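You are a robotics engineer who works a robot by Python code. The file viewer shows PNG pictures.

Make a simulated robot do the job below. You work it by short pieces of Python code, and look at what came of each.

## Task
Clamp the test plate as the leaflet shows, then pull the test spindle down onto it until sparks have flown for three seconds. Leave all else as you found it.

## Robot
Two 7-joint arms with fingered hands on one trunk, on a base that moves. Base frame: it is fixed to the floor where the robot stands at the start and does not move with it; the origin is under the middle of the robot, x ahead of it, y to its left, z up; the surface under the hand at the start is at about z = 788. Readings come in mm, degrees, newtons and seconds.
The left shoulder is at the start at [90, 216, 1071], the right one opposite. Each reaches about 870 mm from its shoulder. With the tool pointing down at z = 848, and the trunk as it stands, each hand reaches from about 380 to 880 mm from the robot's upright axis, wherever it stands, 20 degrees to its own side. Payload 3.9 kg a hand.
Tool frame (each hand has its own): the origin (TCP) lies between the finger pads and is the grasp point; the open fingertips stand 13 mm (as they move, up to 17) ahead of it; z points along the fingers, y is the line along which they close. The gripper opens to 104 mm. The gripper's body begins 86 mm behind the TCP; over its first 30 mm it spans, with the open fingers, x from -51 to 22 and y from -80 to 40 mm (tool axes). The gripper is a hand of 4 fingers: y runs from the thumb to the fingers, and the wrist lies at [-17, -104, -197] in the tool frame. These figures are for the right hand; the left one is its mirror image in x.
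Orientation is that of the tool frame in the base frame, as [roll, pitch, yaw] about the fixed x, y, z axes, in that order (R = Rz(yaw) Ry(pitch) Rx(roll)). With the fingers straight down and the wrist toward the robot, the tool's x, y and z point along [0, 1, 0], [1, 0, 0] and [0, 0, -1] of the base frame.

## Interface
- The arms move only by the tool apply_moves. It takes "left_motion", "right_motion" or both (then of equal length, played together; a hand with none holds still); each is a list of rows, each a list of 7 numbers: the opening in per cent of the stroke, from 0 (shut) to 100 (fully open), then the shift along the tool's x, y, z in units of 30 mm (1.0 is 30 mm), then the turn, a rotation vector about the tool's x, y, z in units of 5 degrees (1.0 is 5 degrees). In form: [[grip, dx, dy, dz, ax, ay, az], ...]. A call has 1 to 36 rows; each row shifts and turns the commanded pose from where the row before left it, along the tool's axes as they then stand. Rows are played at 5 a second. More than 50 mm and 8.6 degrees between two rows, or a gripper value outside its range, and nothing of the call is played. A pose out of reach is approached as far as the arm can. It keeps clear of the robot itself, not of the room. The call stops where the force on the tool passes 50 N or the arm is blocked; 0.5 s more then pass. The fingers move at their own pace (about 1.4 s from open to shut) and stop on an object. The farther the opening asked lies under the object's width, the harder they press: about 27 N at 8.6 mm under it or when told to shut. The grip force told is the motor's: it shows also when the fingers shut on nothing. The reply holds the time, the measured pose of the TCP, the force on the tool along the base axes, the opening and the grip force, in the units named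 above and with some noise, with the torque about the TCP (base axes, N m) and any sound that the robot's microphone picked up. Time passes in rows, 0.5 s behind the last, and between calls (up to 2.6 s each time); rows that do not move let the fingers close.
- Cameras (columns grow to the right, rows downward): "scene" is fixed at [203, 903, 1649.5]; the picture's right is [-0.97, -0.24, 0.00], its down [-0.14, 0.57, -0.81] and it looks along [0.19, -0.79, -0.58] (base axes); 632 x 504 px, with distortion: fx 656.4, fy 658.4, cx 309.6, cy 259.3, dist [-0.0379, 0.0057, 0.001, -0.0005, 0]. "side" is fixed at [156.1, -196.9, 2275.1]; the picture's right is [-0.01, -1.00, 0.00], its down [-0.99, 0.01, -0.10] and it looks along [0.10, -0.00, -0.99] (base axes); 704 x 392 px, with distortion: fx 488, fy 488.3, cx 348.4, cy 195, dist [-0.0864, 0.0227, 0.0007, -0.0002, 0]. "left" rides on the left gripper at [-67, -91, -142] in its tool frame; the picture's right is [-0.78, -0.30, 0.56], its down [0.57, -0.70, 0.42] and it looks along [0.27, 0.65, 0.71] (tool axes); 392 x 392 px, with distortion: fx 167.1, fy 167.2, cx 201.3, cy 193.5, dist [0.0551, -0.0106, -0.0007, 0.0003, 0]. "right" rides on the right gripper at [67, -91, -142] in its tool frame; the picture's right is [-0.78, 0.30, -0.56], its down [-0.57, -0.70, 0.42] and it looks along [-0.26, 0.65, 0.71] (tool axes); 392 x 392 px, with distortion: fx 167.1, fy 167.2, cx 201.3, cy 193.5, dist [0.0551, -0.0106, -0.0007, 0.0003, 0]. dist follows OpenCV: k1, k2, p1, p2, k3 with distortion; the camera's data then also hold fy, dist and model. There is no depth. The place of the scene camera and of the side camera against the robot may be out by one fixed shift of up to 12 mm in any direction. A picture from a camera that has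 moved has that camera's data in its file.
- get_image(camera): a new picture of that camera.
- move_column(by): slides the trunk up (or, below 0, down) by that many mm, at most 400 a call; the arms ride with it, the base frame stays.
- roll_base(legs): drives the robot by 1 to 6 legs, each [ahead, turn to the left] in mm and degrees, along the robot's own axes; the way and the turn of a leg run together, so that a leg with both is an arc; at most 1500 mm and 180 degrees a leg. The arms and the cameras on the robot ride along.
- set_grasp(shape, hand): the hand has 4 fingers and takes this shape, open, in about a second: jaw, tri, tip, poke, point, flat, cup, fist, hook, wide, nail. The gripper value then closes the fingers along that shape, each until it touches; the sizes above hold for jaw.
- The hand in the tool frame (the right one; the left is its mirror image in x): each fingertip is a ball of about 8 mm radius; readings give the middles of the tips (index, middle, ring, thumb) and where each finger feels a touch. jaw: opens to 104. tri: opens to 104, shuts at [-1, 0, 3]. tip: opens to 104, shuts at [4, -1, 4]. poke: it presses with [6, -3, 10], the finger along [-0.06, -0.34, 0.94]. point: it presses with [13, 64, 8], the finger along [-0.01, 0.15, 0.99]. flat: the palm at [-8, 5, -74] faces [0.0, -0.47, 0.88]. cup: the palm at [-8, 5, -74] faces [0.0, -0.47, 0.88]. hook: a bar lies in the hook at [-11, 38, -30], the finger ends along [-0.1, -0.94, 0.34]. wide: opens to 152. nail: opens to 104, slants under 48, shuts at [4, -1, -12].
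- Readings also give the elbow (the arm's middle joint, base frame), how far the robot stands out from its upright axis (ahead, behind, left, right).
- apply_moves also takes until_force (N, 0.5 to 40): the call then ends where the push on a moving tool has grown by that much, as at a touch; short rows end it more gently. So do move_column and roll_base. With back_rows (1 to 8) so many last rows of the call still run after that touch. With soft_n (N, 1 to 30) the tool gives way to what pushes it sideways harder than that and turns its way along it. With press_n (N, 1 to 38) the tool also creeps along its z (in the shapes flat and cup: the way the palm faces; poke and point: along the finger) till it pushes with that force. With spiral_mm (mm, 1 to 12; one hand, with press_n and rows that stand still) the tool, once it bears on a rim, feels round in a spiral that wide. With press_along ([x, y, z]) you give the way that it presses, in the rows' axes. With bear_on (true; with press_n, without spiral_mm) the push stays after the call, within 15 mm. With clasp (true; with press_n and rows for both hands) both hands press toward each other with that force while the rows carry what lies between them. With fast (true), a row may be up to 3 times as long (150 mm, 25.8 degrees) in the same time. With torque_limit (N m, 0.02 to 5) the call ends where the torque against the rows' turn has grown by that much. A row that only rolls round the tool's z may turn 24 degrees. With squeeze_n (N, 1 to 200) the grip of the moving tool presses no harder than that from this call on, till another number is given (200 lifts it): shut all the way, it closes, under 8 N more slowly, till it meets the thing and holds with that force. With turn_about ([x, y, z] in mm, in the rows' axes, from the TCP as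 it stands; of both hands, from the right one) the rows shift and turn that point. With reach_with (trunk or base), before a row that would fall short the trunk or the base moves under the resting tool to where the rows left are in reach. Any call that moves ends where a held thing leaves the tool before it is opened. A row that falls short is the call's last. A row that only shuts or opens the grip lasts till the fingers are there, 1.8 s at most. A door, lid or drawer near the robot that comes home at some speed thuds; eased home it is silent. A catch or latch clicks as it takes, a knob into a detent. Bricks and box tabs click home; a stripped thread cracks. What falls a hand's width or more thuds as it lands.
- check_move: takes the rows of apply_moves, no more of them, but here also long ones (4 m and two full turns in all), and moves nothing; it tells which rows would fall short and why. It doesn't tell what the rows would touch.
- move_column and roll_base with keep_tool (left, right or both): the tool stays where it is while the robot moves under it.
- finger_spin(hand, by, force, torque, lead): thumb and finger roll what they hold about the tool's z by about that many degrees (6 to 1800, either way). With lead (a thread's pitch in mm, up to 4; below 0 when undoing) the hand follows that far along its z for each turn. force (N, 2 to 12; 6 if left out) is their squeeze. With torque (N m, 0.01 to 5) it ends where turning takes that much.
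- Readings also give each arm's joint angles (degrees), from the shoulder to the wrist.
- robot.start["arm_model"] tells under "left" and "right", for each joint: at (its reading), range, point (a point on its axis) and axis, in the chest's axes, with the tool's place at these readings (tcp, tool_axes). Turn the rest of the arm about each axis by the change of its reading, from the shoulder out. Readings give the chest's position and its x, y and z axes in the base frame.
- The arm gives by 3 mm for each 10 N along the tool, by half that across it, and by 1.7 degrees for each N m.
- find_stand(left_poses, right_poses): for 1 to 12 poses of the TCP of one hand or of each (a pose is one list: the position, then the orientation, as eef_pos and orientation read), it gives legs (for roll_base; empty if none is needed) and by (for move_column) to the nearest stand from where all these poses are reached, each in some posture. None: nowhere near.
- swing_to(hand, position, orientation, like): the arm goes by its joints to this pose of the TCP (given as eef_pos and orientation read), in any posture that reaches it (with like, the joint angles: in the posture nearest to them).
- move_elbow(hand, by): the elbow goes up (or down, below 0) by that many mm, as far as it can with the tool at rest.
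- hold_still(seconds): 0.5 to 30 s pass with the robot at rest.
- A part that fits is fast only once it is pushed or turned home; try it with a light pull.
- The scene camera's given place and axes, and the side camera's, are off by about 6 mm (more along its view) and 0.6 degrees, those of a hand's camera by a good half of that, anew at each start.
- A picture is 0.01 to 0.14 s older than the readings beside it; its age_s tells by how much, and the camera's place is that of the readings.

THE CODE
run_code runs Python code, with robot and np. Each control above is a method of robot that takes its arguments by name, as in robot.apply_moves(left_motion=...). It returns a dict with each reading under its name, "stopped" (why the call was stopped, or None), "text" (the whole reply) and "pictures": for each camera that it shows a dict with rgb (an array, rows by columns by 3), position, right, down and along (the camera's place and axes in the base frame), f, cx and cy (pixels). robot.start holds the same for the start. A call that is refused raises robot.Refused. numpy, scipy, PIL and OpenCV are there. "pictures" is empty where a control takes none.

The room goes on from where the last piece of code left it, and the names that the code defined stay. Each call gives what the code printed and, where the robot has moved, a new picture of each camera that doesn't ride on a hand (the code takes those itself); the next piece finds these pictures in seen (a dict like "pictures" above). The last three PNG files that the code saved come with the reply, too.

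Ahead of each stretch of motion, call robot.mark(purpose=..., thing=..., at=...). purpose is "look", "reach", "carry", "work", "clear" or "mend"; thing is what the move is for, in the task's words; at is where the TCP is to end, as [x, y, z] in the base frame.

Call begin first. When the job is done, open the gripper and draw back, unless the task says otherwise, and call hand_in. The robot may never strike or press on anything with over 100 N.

Request:
begin()

```text
The code runs in /workdir/runs/start0.
t: 0.0
left_eef_pos: [577.3, -102.4, 956.3]
left_orientation: [-180.0, 0.0, 90.1]
left_wrist_force: [-0.1, 0.0, -0.2]
left_wrist_torque: [-0.01, 0.02, 0.0]
left_gripper_width: 103.8
left_finger_force: 0.1
left_shape: jaw
left_fingertips: [[-11.8, 59.6, 2.6], [11.4, 59.4, 3.4], [35.0, 60.5, 0.0], [-0.2, -59.8, 0.6]]
left_joint angles: [102.4, 32.4, -74.4, 79.1, -109.1, 81.0, -110.1]
left_elbow: [369.0, 241.2, 1148.7]
right_eef_pos: [350.0, -495.1, 987.4]
right_orientation: [-180.0, 0.0, 90.0]
right_wrist_force: [0.4, 0.6, 0.0]
right_wrist_torque: [-0.01, -0.02, -0.02]
right_gripper_width: 103.6
right_finger_force: 0.0
right_shape: jaw
right_fingertips: [[11.9, 60.0, 3.0], [-11.6, 60.6, 3.9], [-35.1, 60.1, -0.5], [0.0, -60.3, 1.6]]
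right_joint angles: [-28.2, 61.6, 64.7, 131.6, 85.8, -95.0, 10.7]
right_elbow: [-17.0, -484.7, 953.1]
trunk travel left (down, up): [-500.0, 440.0]
robot x, y, heading: [1.5, 1.1, 0.1]
stands out: [655.0, 235.0, 306.0, 551.0]
chest position: [0.4, -0.1, 1047.1]
chest axes: [[1.0, 0.0, -0.0001], [0.0, 1.0, 0.0002], [0.0001, -0.0002, 1.0]]
at 0 s; pictures: scene, side
```

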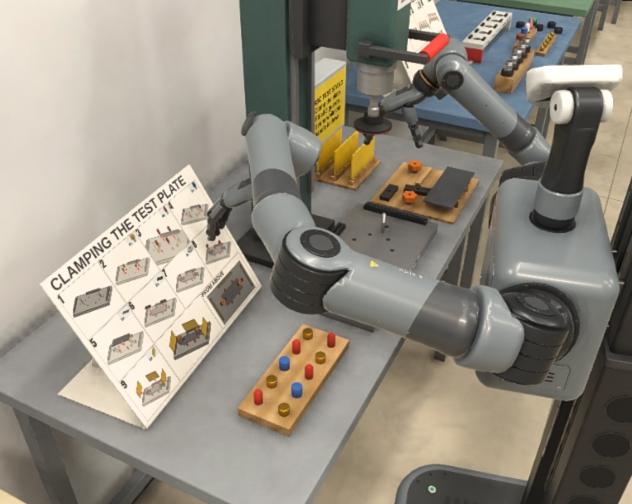

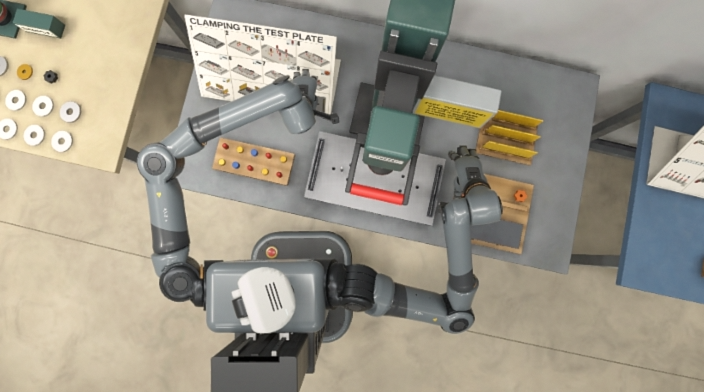

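```python
from PIL import Image
import cv2, json
print(robot.start.keys())
for k,v in robot.start.items():
    if k not in ('pictures','text'): print(k, v)
def save(img,name,s=1,box=None):
    a=img['rgb'] if isinstance(img,dict) else img
    if box: a=a[box[1]:box[3],box[0]:box[2]]
    a=cv2.resize(a,None,fx=s,fy=s,interpolation=cv2.INTER_CUBIC)
    Image.fromarray(a).save(name)
P={}
for c in ['scene','side','left','right']:
    r=robot.get_image(camera=c)
    P[c]=r['pictures'][c]
    print({k:v for k,v in P[c].items() if k!='rgb'})
save(P['left'],'l.png',2.5); save(P['right'],'r.png',2.5)
save(P['scene'],'s.png',4,(30,150,280,440))
```

```text
dict_keys(['stopped', 'text', 't', 'left_eef_pos', 'left_orientation', 'left_wrist_force', 'left_wrist_torque', 'left_gripper_width', 'left_finger_force', 'left_shape', 'left_fingertips', 'left_joint angles', 'left_elbow', 'right_eef_pos', 'right_orientation', 'right_wrist_force', 'right_wrist_torque', 'right_gripper_width', 'right_finger_force', 'right_shape', 'right_fingertips', 'right_joint angles', 'right_elbow', 'trunk travel left (down, up)', 'robot x, y, heading', 'stands out', 'chest position', 'chest axes', 'pictures', 'arm_model'])
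stopped None
t 0.0
left_eef_pos [577.3, -102.4, 956.3]
left_orientation [-180.0, 0.0, 90.1]
left_wrist_force [-0.1, 0.0, -0.2]
left_wrist_torque [-0.01, 0.02, 0.0]
left_gripper_width 103.8
left_finger_force 0.1
left_shape jaw
left_fingertips [[-11.8, 59.6, 2.6], [11.4, 59.4, 3.4], [35.0, 60.5, 0.0], [-0.2, -59.8, 0.6]]
left_joint angles [102.4, 32.4, -74.4, 79.1, -109.1, 81.0, -110.1]
left_elbow [369.0, 241.2, 1148.7]
right_eef_pos [350.0, -495.1, 987.4]
right_orientation [-180.0, 0.0, 90.0]
right_wrist_force [0.4, 0.6, 0.0]
right_wrist_torque [-0.01, -0.02, -0.02]
right_gripper_width 103.6
right_finger_force 0.0
right_shape jaw
right_fingertips [[11.9, 60.0, 3.0], [-11.6, 60.6, 3.9], [-35.1, 60.1, -0.5], [0.0, -60.3, 1.6]]
right_joint angles [-28.2, 61.6, 64.7, 131.6, 85.8, -95.0, 10.7]
right_elbow [-17.0, -484.7, 953.1]
trunk travel left (down, up) [-500.0, 440.0]
robot x, y, heading [1.5, 1.1, 0.1]
stands out [655.0, 235.0, 306.0, 551.0]
chest position [0.4, -0.1, 1047.1]
chest axes [[1.0, 0.0, -0.0001], [0.0, 1.0, 0.0002], [0.0001, -0.0002, 1.0]]
arm_model {'left': {'at': [102.35, 32.44, -74.36, 79.05, -109.14, 81.05, -110.14], 'range': [[-66.0, 170.0], [-23.0, 147.0], [-147.0, 147.0], [2.0, 144.0], [-164.0, 164.0], [-115.0, 115.0], [-172.0, 172.0]], 'point': [[69.9, 153.7, 0.1], [89.9, 215.9, 23.9], [171.7, 232.4, 47.7], [368.1, 241.7, 104.3], [434.4, 151.6, 120.9], [472.9, -84.5, 104.8], [506.0, -84.5, 60.9]], 'axis': [[0.0, -0.9554, -0.2954], [-0.2141, -0.2885, 0.9332], [-0.9424, -0.1903, -0.275], [0.2754, 0.0249, -0.961], [-0.3653, 0.9274, -0.0806], [0.7498, 0.3445, 0.565], [-0.6018, 0.0002, 0.7986]], 'slides': [False, False, False, False, False, False, False], 'tcp': [577.4, -101.3, -91.7], 'tool_axes': [[0.0, 1.0, -0.0002], [1.0, 0.0, 0.0], [0.0, -0.0002, -1.0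]]}, 'right': {'at': [-28.22, 61.57, 64.7, 131.64, 85.83, -94.99, 10.69], 'range': [[-66.0, 170.0], [-23.0, 147.0], [-147.0, 147.0], [2.0, 144.0], [-164.0, 164.0], [-115.0, 115.0], [-172.0, 172.0]], 'point': [[69.9, -153.4, 0.1], [60.1, -222.1, 2.4], [30.8, -296.3, -31.8], [-17.5, -484.5, -95.9], [67.9, -493.5, -22.4], [246.1, -511.1, 137.2], [279.2, -511.1, 93.3]], 'axis': [[0.0, -0.9553, 0.2957], [-0.8812, 0.1398, 0.4517], [-0.338, -0.8543, -0.3948], [-0.6554, -0.0874, 0.7502], [0.7294, 0.1848, 0.6587], [0.1481, -0.9826, 0.1117], [0.602, -0.0001, -0.7985]], 'slides': [False, False, False, False, False, False, False], 'tcp': [350.6, -494.3, -59.4], 'tool_axes': [[0.0, 1.0, -0.0001], [1.0, 0.0, 0.0002], [0.0002, -0.0001, -1.0]]}}
{'position': array([ 203. ,  903. , 1649.5]), 'right': array([-0.9707, -0.2401,  0.    ]), 'down': array([-0.1402,  0.5667, -0.8119]), 'along': array([ 0.1949, -0.7881, -0.5838]), 'f': 656.4, 'cx': 309.6, 'cy': 259.3, 'fy': 658.4, 'dist': array([-0.0379,  0.0057,  0.001 , -0.0005,  0.    ]), 'model': 'radial', 'age_s': 0.026}
{'position': array([ 156.1, -196.9, 2275.1]), 'right': array([-0.0117, -0.9999,  0.    ]), 'down': array([-0.9944,  0.0116, -0.1048]), 'along': array([ 0.1048, -0.0012, -0.9945]), 'f': 488.0, 'cx': 348.4, 'cy': 195.0, 'fy': 488.3, 'dist': array([-0.0864,  0.0227,  0.0007, -0.0002,  0.    ]), 'model': 'radial', 'age_s': 0.035}
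{'position': array([ 485.7, -168.9, 1096.2]), 'right': array([-0.2968, -0.7755, -0.5573]), 'down': array([-0.7015,  0.573 , -0.4237]), 'along': array([ 0.648 ,  0.2651, -0.7141]), 'f': 167.1, 'cx': 201.3, 'cy': 193.5, 'fy': 167.2, 'dist': array([ 0.0551, -0.0106, -0.0007,  0.0003,  0.    ]), 'model': 'radial', 'age_s': 0.035}
{'position': array([ 260.2, -427.1, 1128. ]), 'right': array([ 0.297 , -0.7751,  0.5579]), 'down': array([-0.7   , -0.574 , -0.4248]), 'along': array([ 0.6494, -0.2644, -0.713 ]), 'f': 167.1, 'cx': 201.3, 'cy': 193.5, 'fy': 167.2, 'dist': array([ 0.0551, -0.0106, -0.0007,  0.0003,  0.    ]), 'model': 'radial', 'age_s': 0.036}
at 0 s; pictures: l.png, r.png, s.png
```

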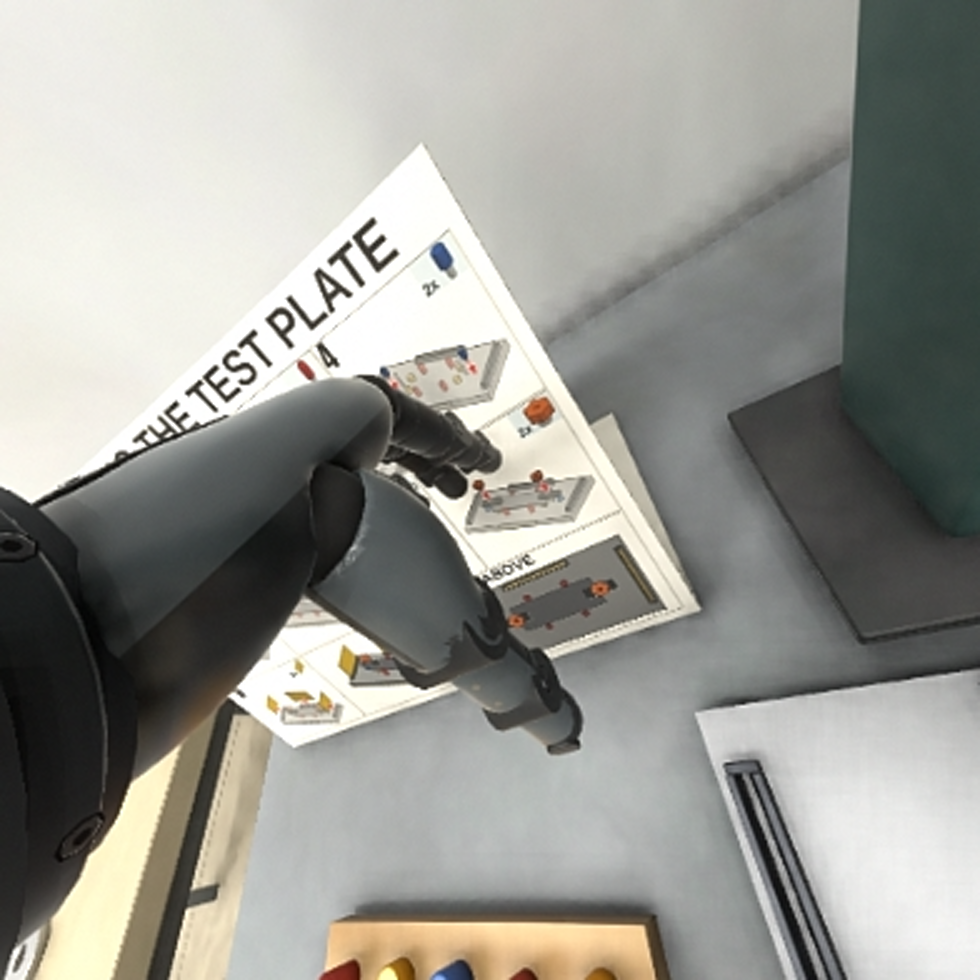

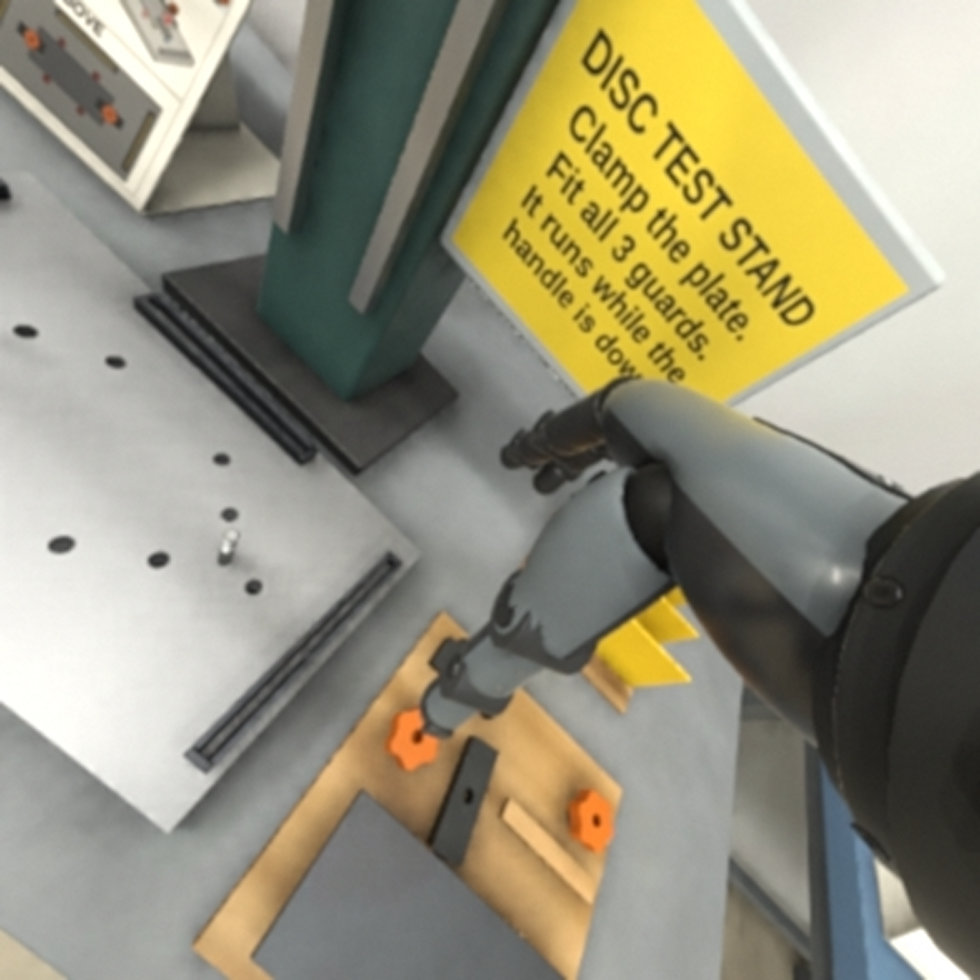

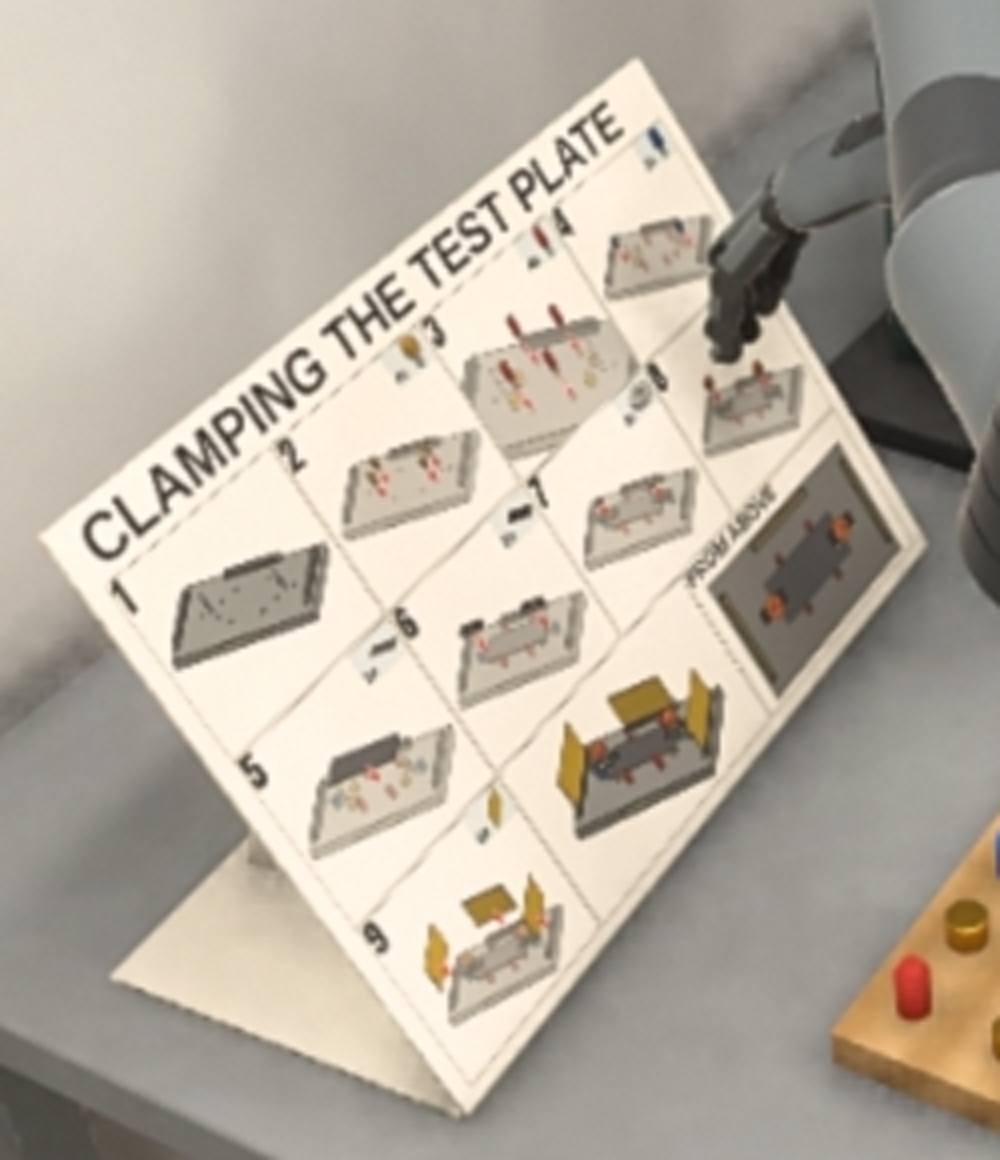

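```python
def grab(c,n=6):
    acc=[];
    for i in range(n):
        r=robot.get_image(camera=c); p=r['pictures'][c]; acc.append(p['rgb'].astype(np.float32))
    q=dict(p); q['rgb']=np.clip(np.mean(acc,0)+.5,0,255).astype(np.uint8); q['r']={k:v for k,v in r.items() if k not in('pictures',)}
    return q
P0={c:grab(c,8) for c in ['scene','side','left','right']}
def Kd(p): return np.array([[p['f'],0,p['cx']],[0,p.get('fy',p['f']),p['cy']],[0,0,1.]]),np.array(p.get('dist',np.zeros(5)),float)
def Rc(p):
    M=np.array([p['right'],p['down'],p['along']],float); u,s,vt=np.linalg.svd(M); return u@vt
def ray(p,uv):
    K,d=Kd(p); n=cv2.undistortPointsIter(np.array([[uv]],float),K,d,None,None,(3,50,1e-9))[0,0]
    v=Rc(p).T@np.array([n[0],n[1],1.]); return v/np.linalg.norm(v)
def onz(p,uv,z):
    v=ray(p,uv); o=np.array(p['position'],float); return o+v*(z-o[2])/v[2]
def proj(p,X):
    K,d=Kd(p); X=np.atleast_2d(np.array(X,float)); Y=(X-p['position'])@Rc(p).T
    return cv2.projectPoints(Y,np.zeros(3),np.zeros(3),K,d)[0][:,0]
def tri(obs):
    A=np.zeros((3,3));b=np.zeros(3)
    for p,uv in obs:
        v=ray(p,uv);M=np.eye(3)-np.outer(v,v);A+=M;b+=M@p['position']
    X=np.linalg.solve(A,b)
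    return X,[np.round(proj(p,X)[0]-uv,1) for p,uv in obs]
def zoom(p,name,box,s,grid=10):
    a=p['rgb'][box[1]:box[3],box[0]:box[2]]
    a=cv2.resize(a,None,fx=s,fy=s,interpolation=cv2.INTER_CUBIC).copy()
    if grid:
        for u in range(-(-box[0]//grid)*grid,box[2],grid):
            x=int((u-box[0]+.5)*s); cv2.line(a,(x,0),(x,8),(255,0,255),1); cv2.putText(a,str(u),(x-12,20),0,.35,(255,0,255),1)
        for v in range(-(-box[1]//grid)*grid,box[3],grid):
            y=int((v-box[1]+.5)*s); cv2.line(a,(0,y),(8,y),(255,0,255),1); cv2.putText(a,str(v),(10,y+4),0,.35,(255,0,255),1)
    Image.fromarray(a).save(name)
zoom(P0['side'],'a.png',(170,0,380,210),5)
zoom(P0['side'],'b.png',(290,60,560,270),5)
zoom(P0['scene'],'c.png',(280,20,510,290),5)
```

```text
at 0 s; pictures: a.png, b.png, c.png
```

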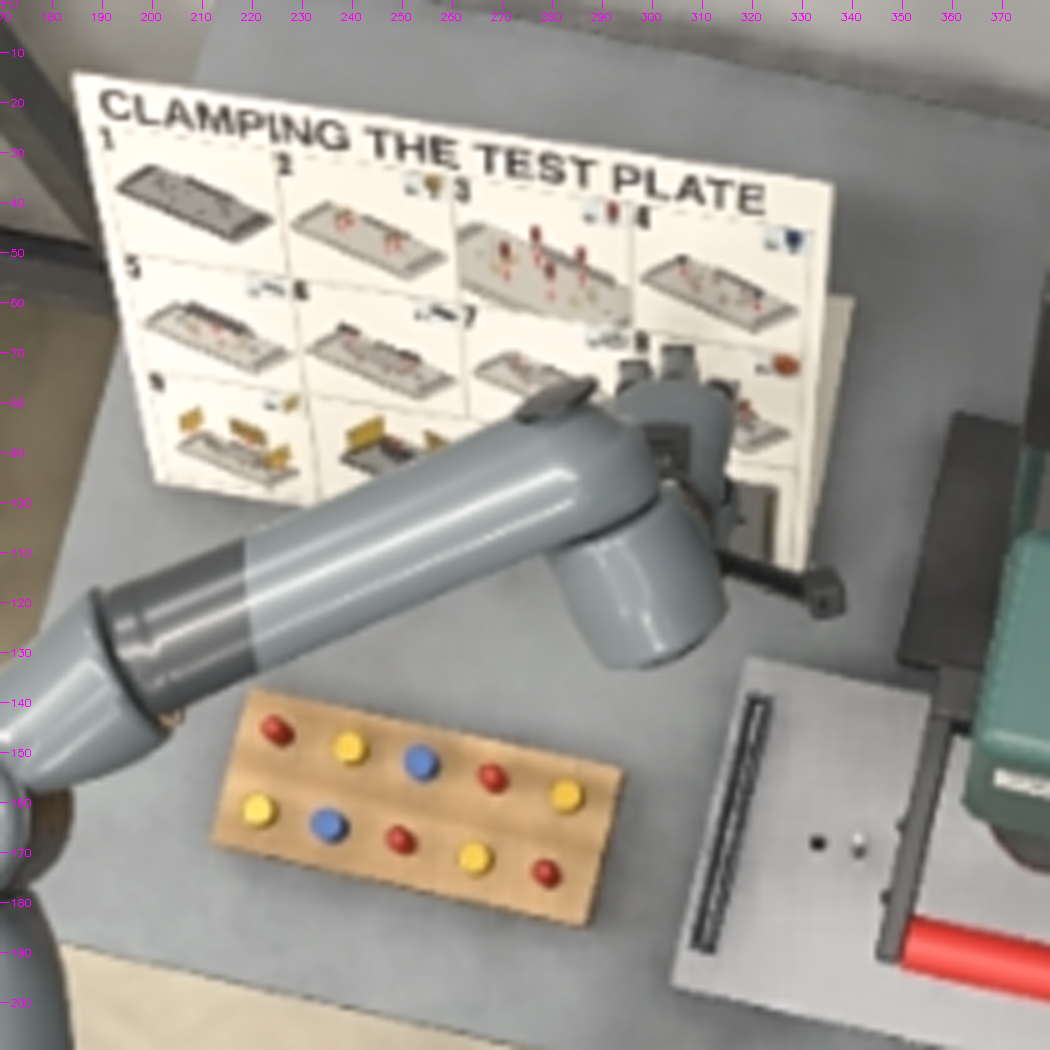

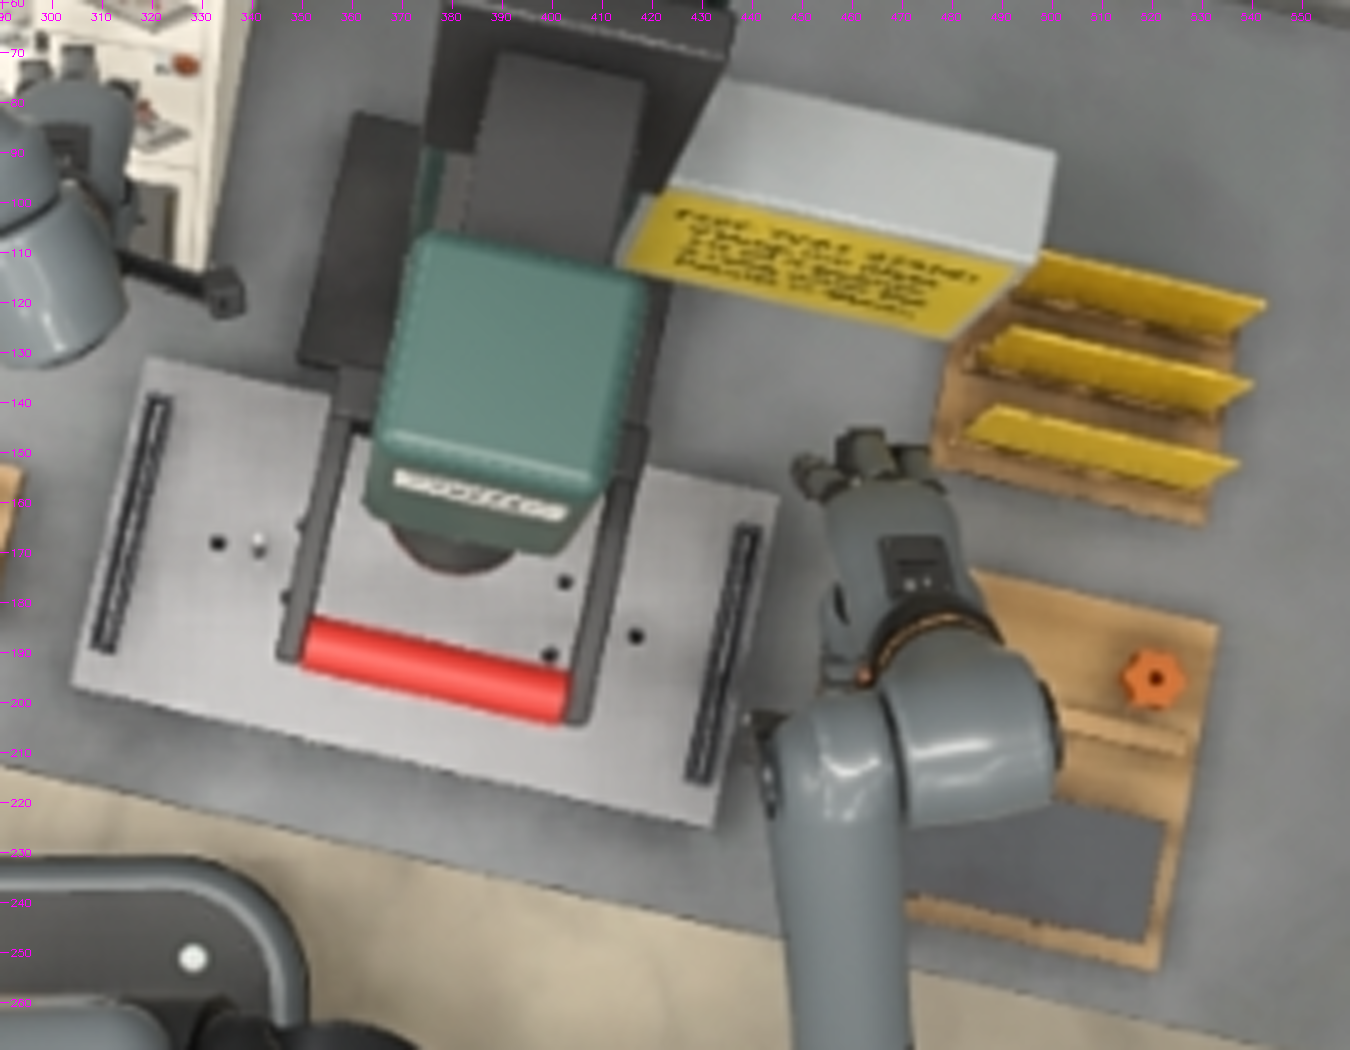

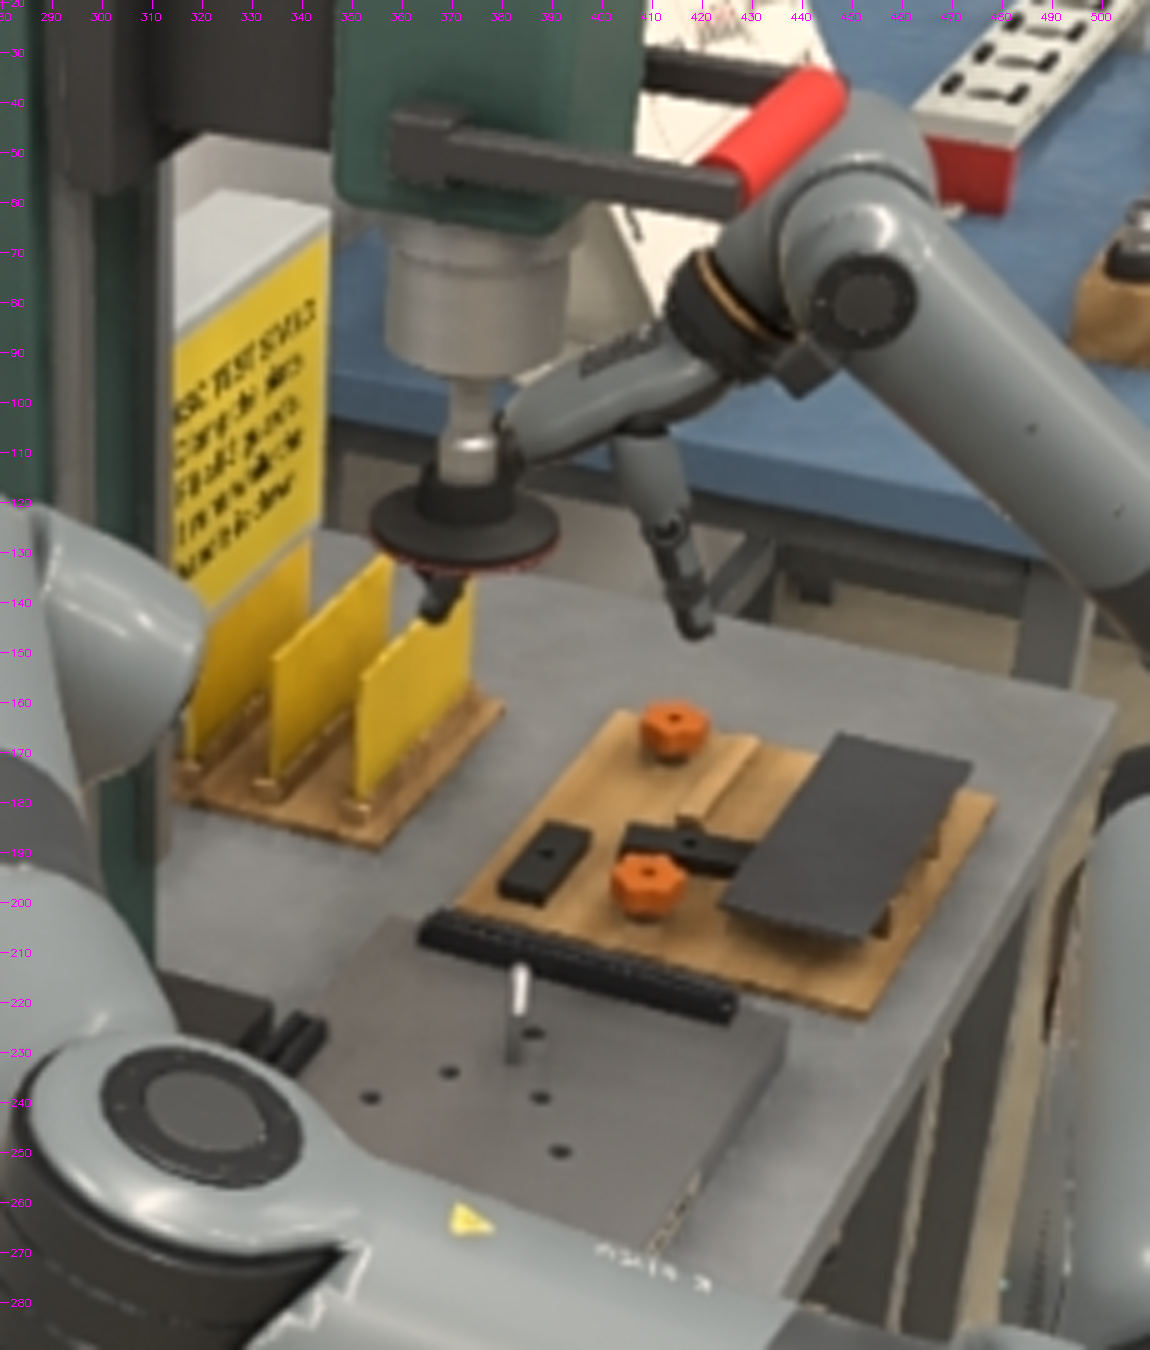

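```python
def undist_pts(p,uv):
    K,d=Kd(p); return cv2.undistortPointsIter(np.array(uv,float)[:,None],K,d,None,K,(3,50,1e-9))[:,0]
def rectify(p,corners,W,H):
    K,d=Kd(p); c=undist_pts(p,corners)
    Hm=cv2.getPerspectiveTransform(np.float32([[0,0],[W,0],[W,H],[0,H]]),np.float32(c))
    xs,ys=np.meshgrid(np.arange(W),np.arange(H)); q=np.stack([xs,ys,np.ones_like(xs)],-1).reshape(-1,3)@Hm.T; q=q[:,:2]/q[:,2:]
    n=np.c_[(q[:,0]-K[0,2])/K[0,0],(q[:,1]-K[1,2])/K[1,1],np.ones(len(q))]
    uv=cv2.projectPoints(n,np.zeros(3),np.zeros(3),K,d)[0][:,0].astype(np.float32).reshape(H,W,2)
    return cv2.remap(p['rgb'],uv[...,0],uv[...,1],cv2.INTER_LANCZOS4)
cs=[(30+39/4,150+540/4),(30+639/4,150+57/4),(30+927/4,150+545/4),(30+467/4,150+1113/4)]
Image.fromarray(rectify(P0['scene'],cs,1500,1100)).save('a.png')
zoom(P0['right'],'b.png',(70,230,290,392),6)
zoom(P0['left'],'c.png',(140,80,290,300),6)
```

```text
at 0 s; pictures: a.png, b.png, c.png
```

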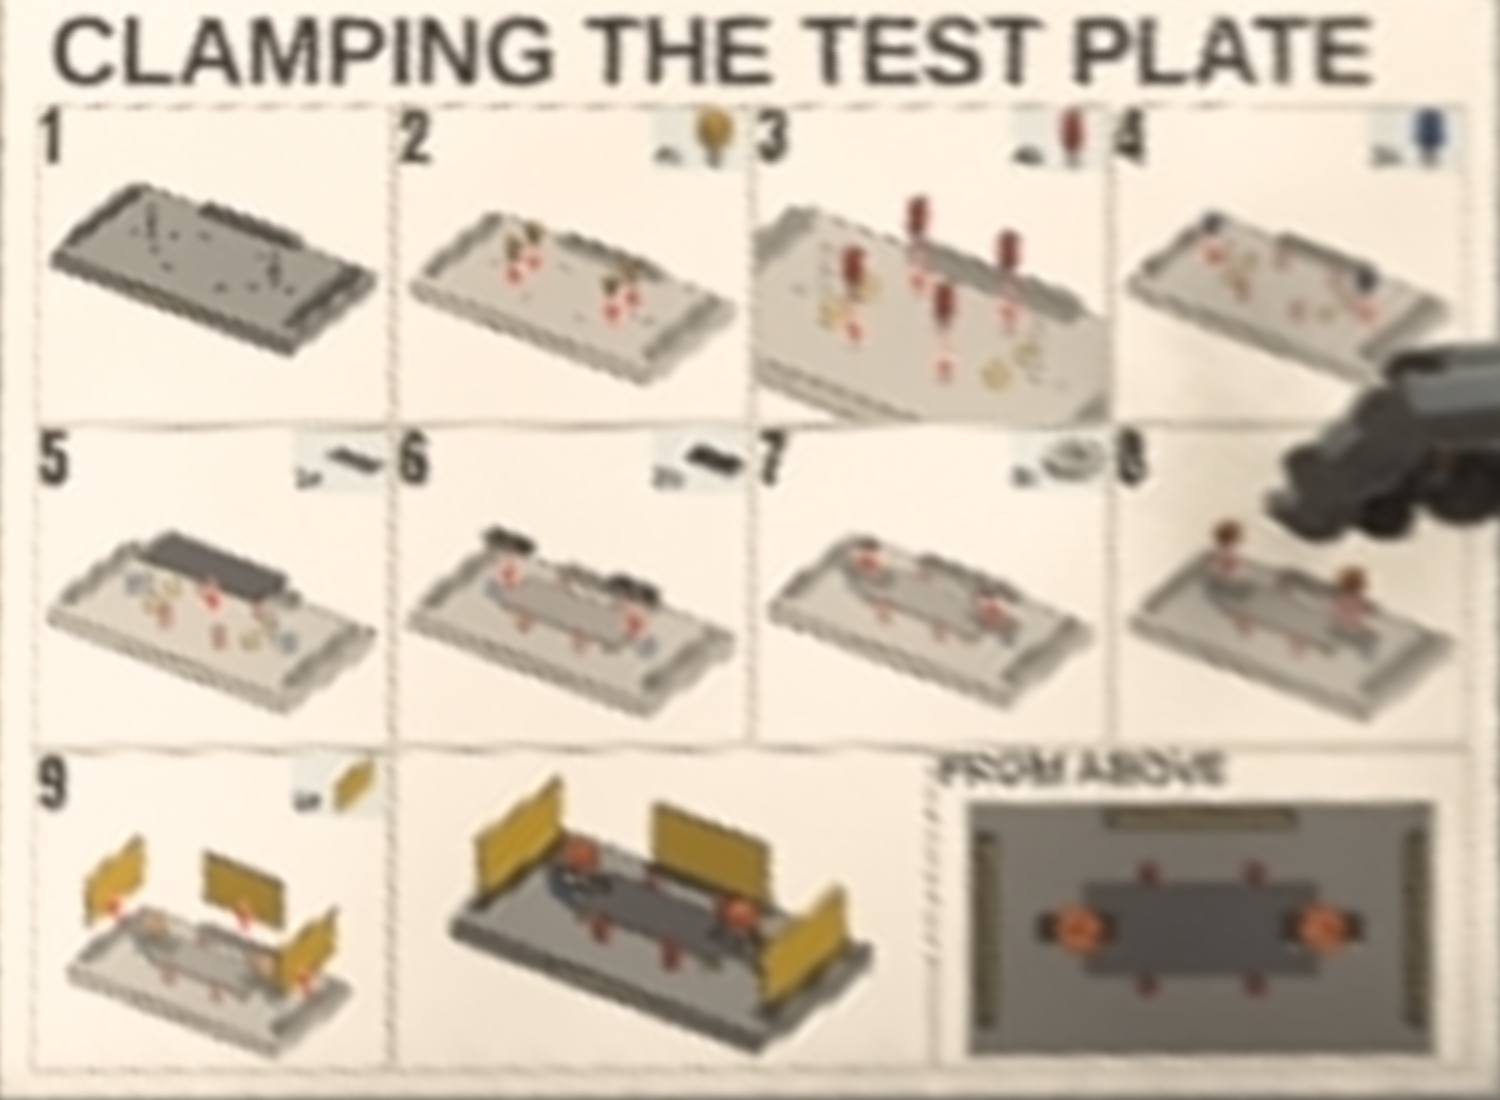

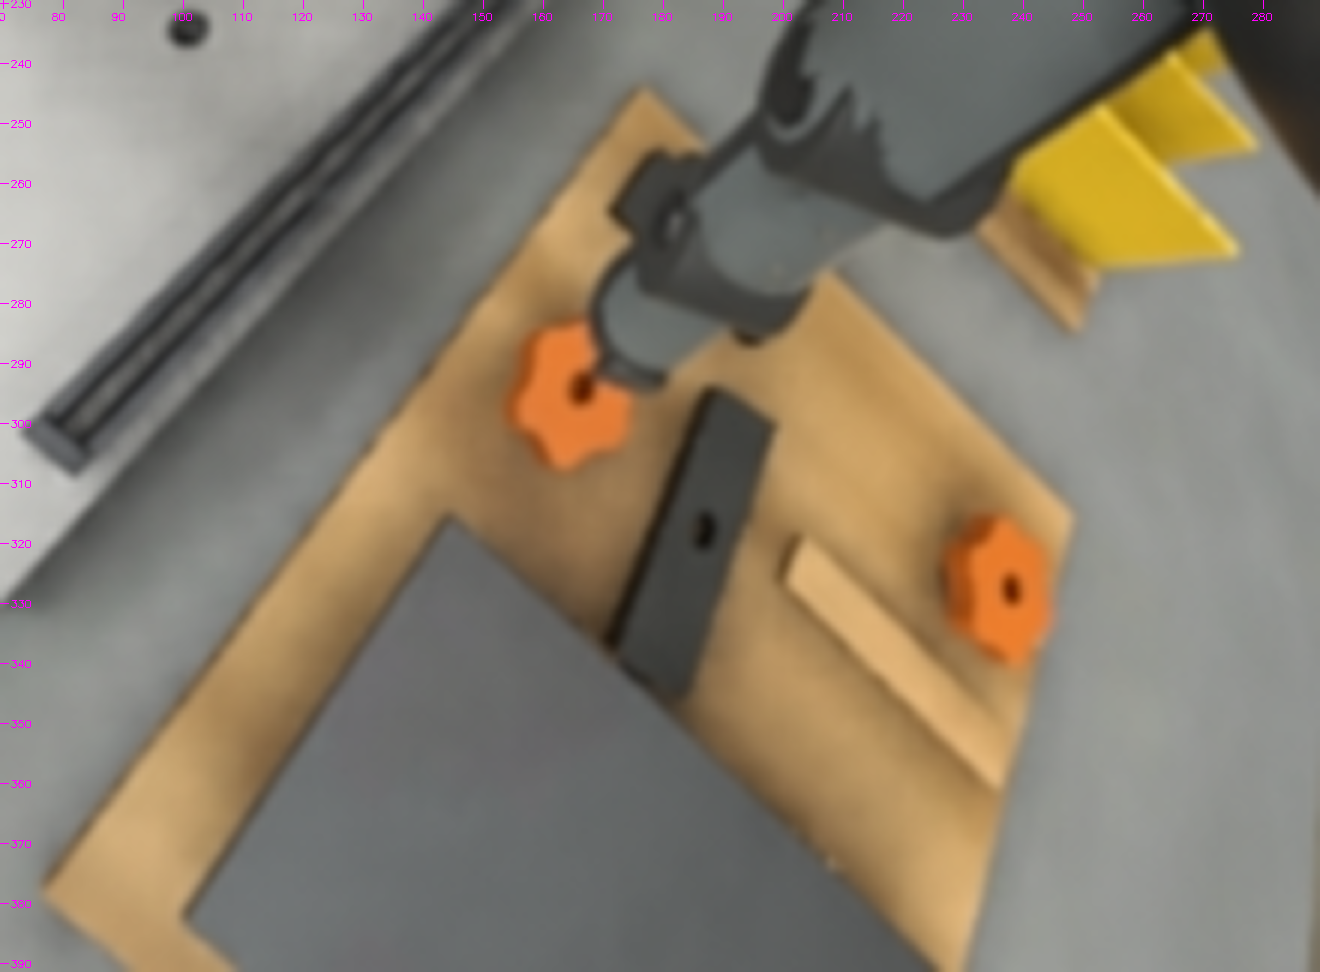

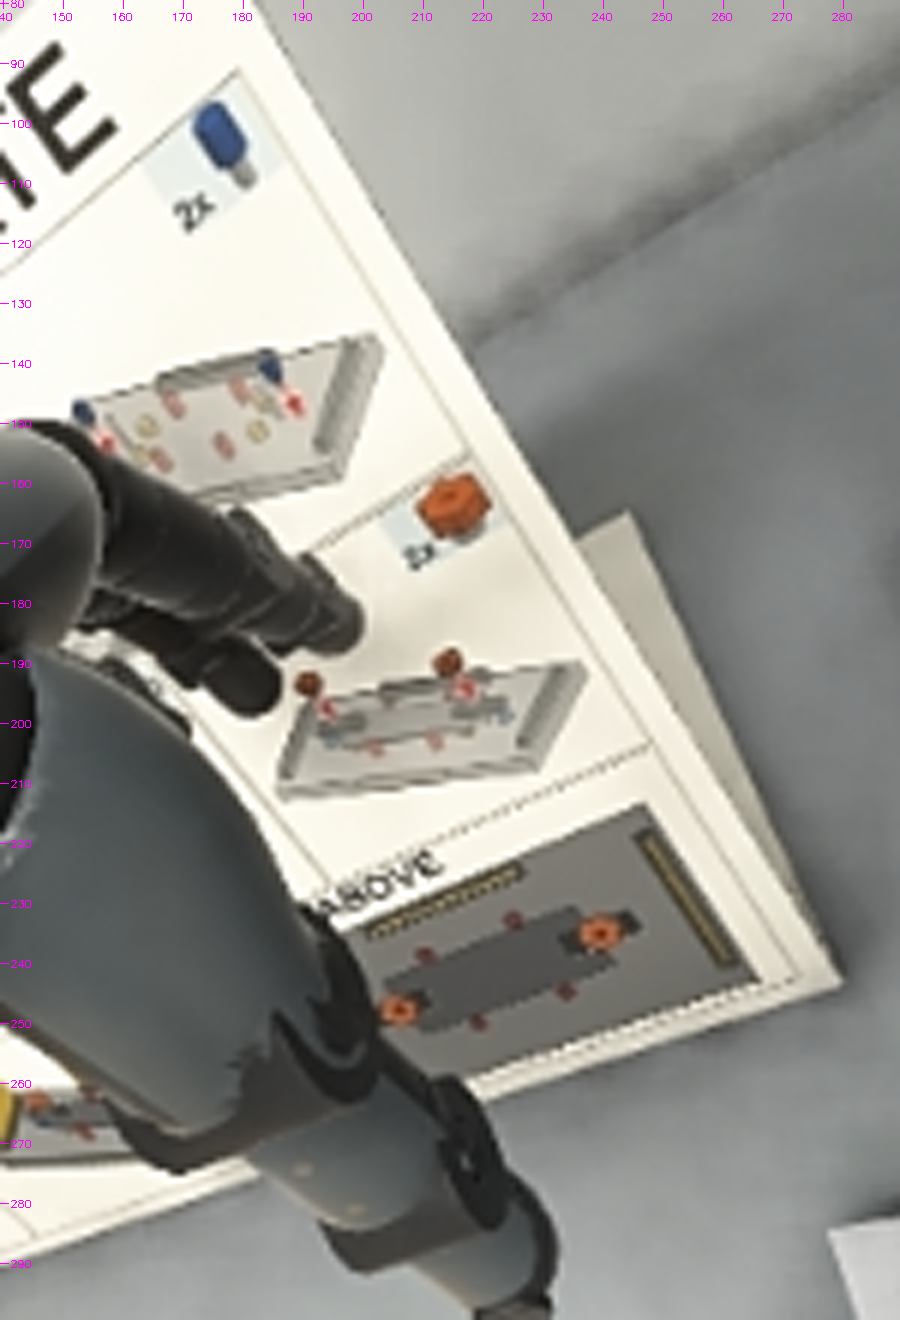

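```python
zoom(P0['right'],'a.png',(0,60,200,340),5)
zoom(P0['scene'],'b.png',(225,300,385,445),7)
zoom(P0['left'],'c.png',(110,250,392,392),5)
```

```text
at 0 s; pictures: a.png, b.png, c.png
```

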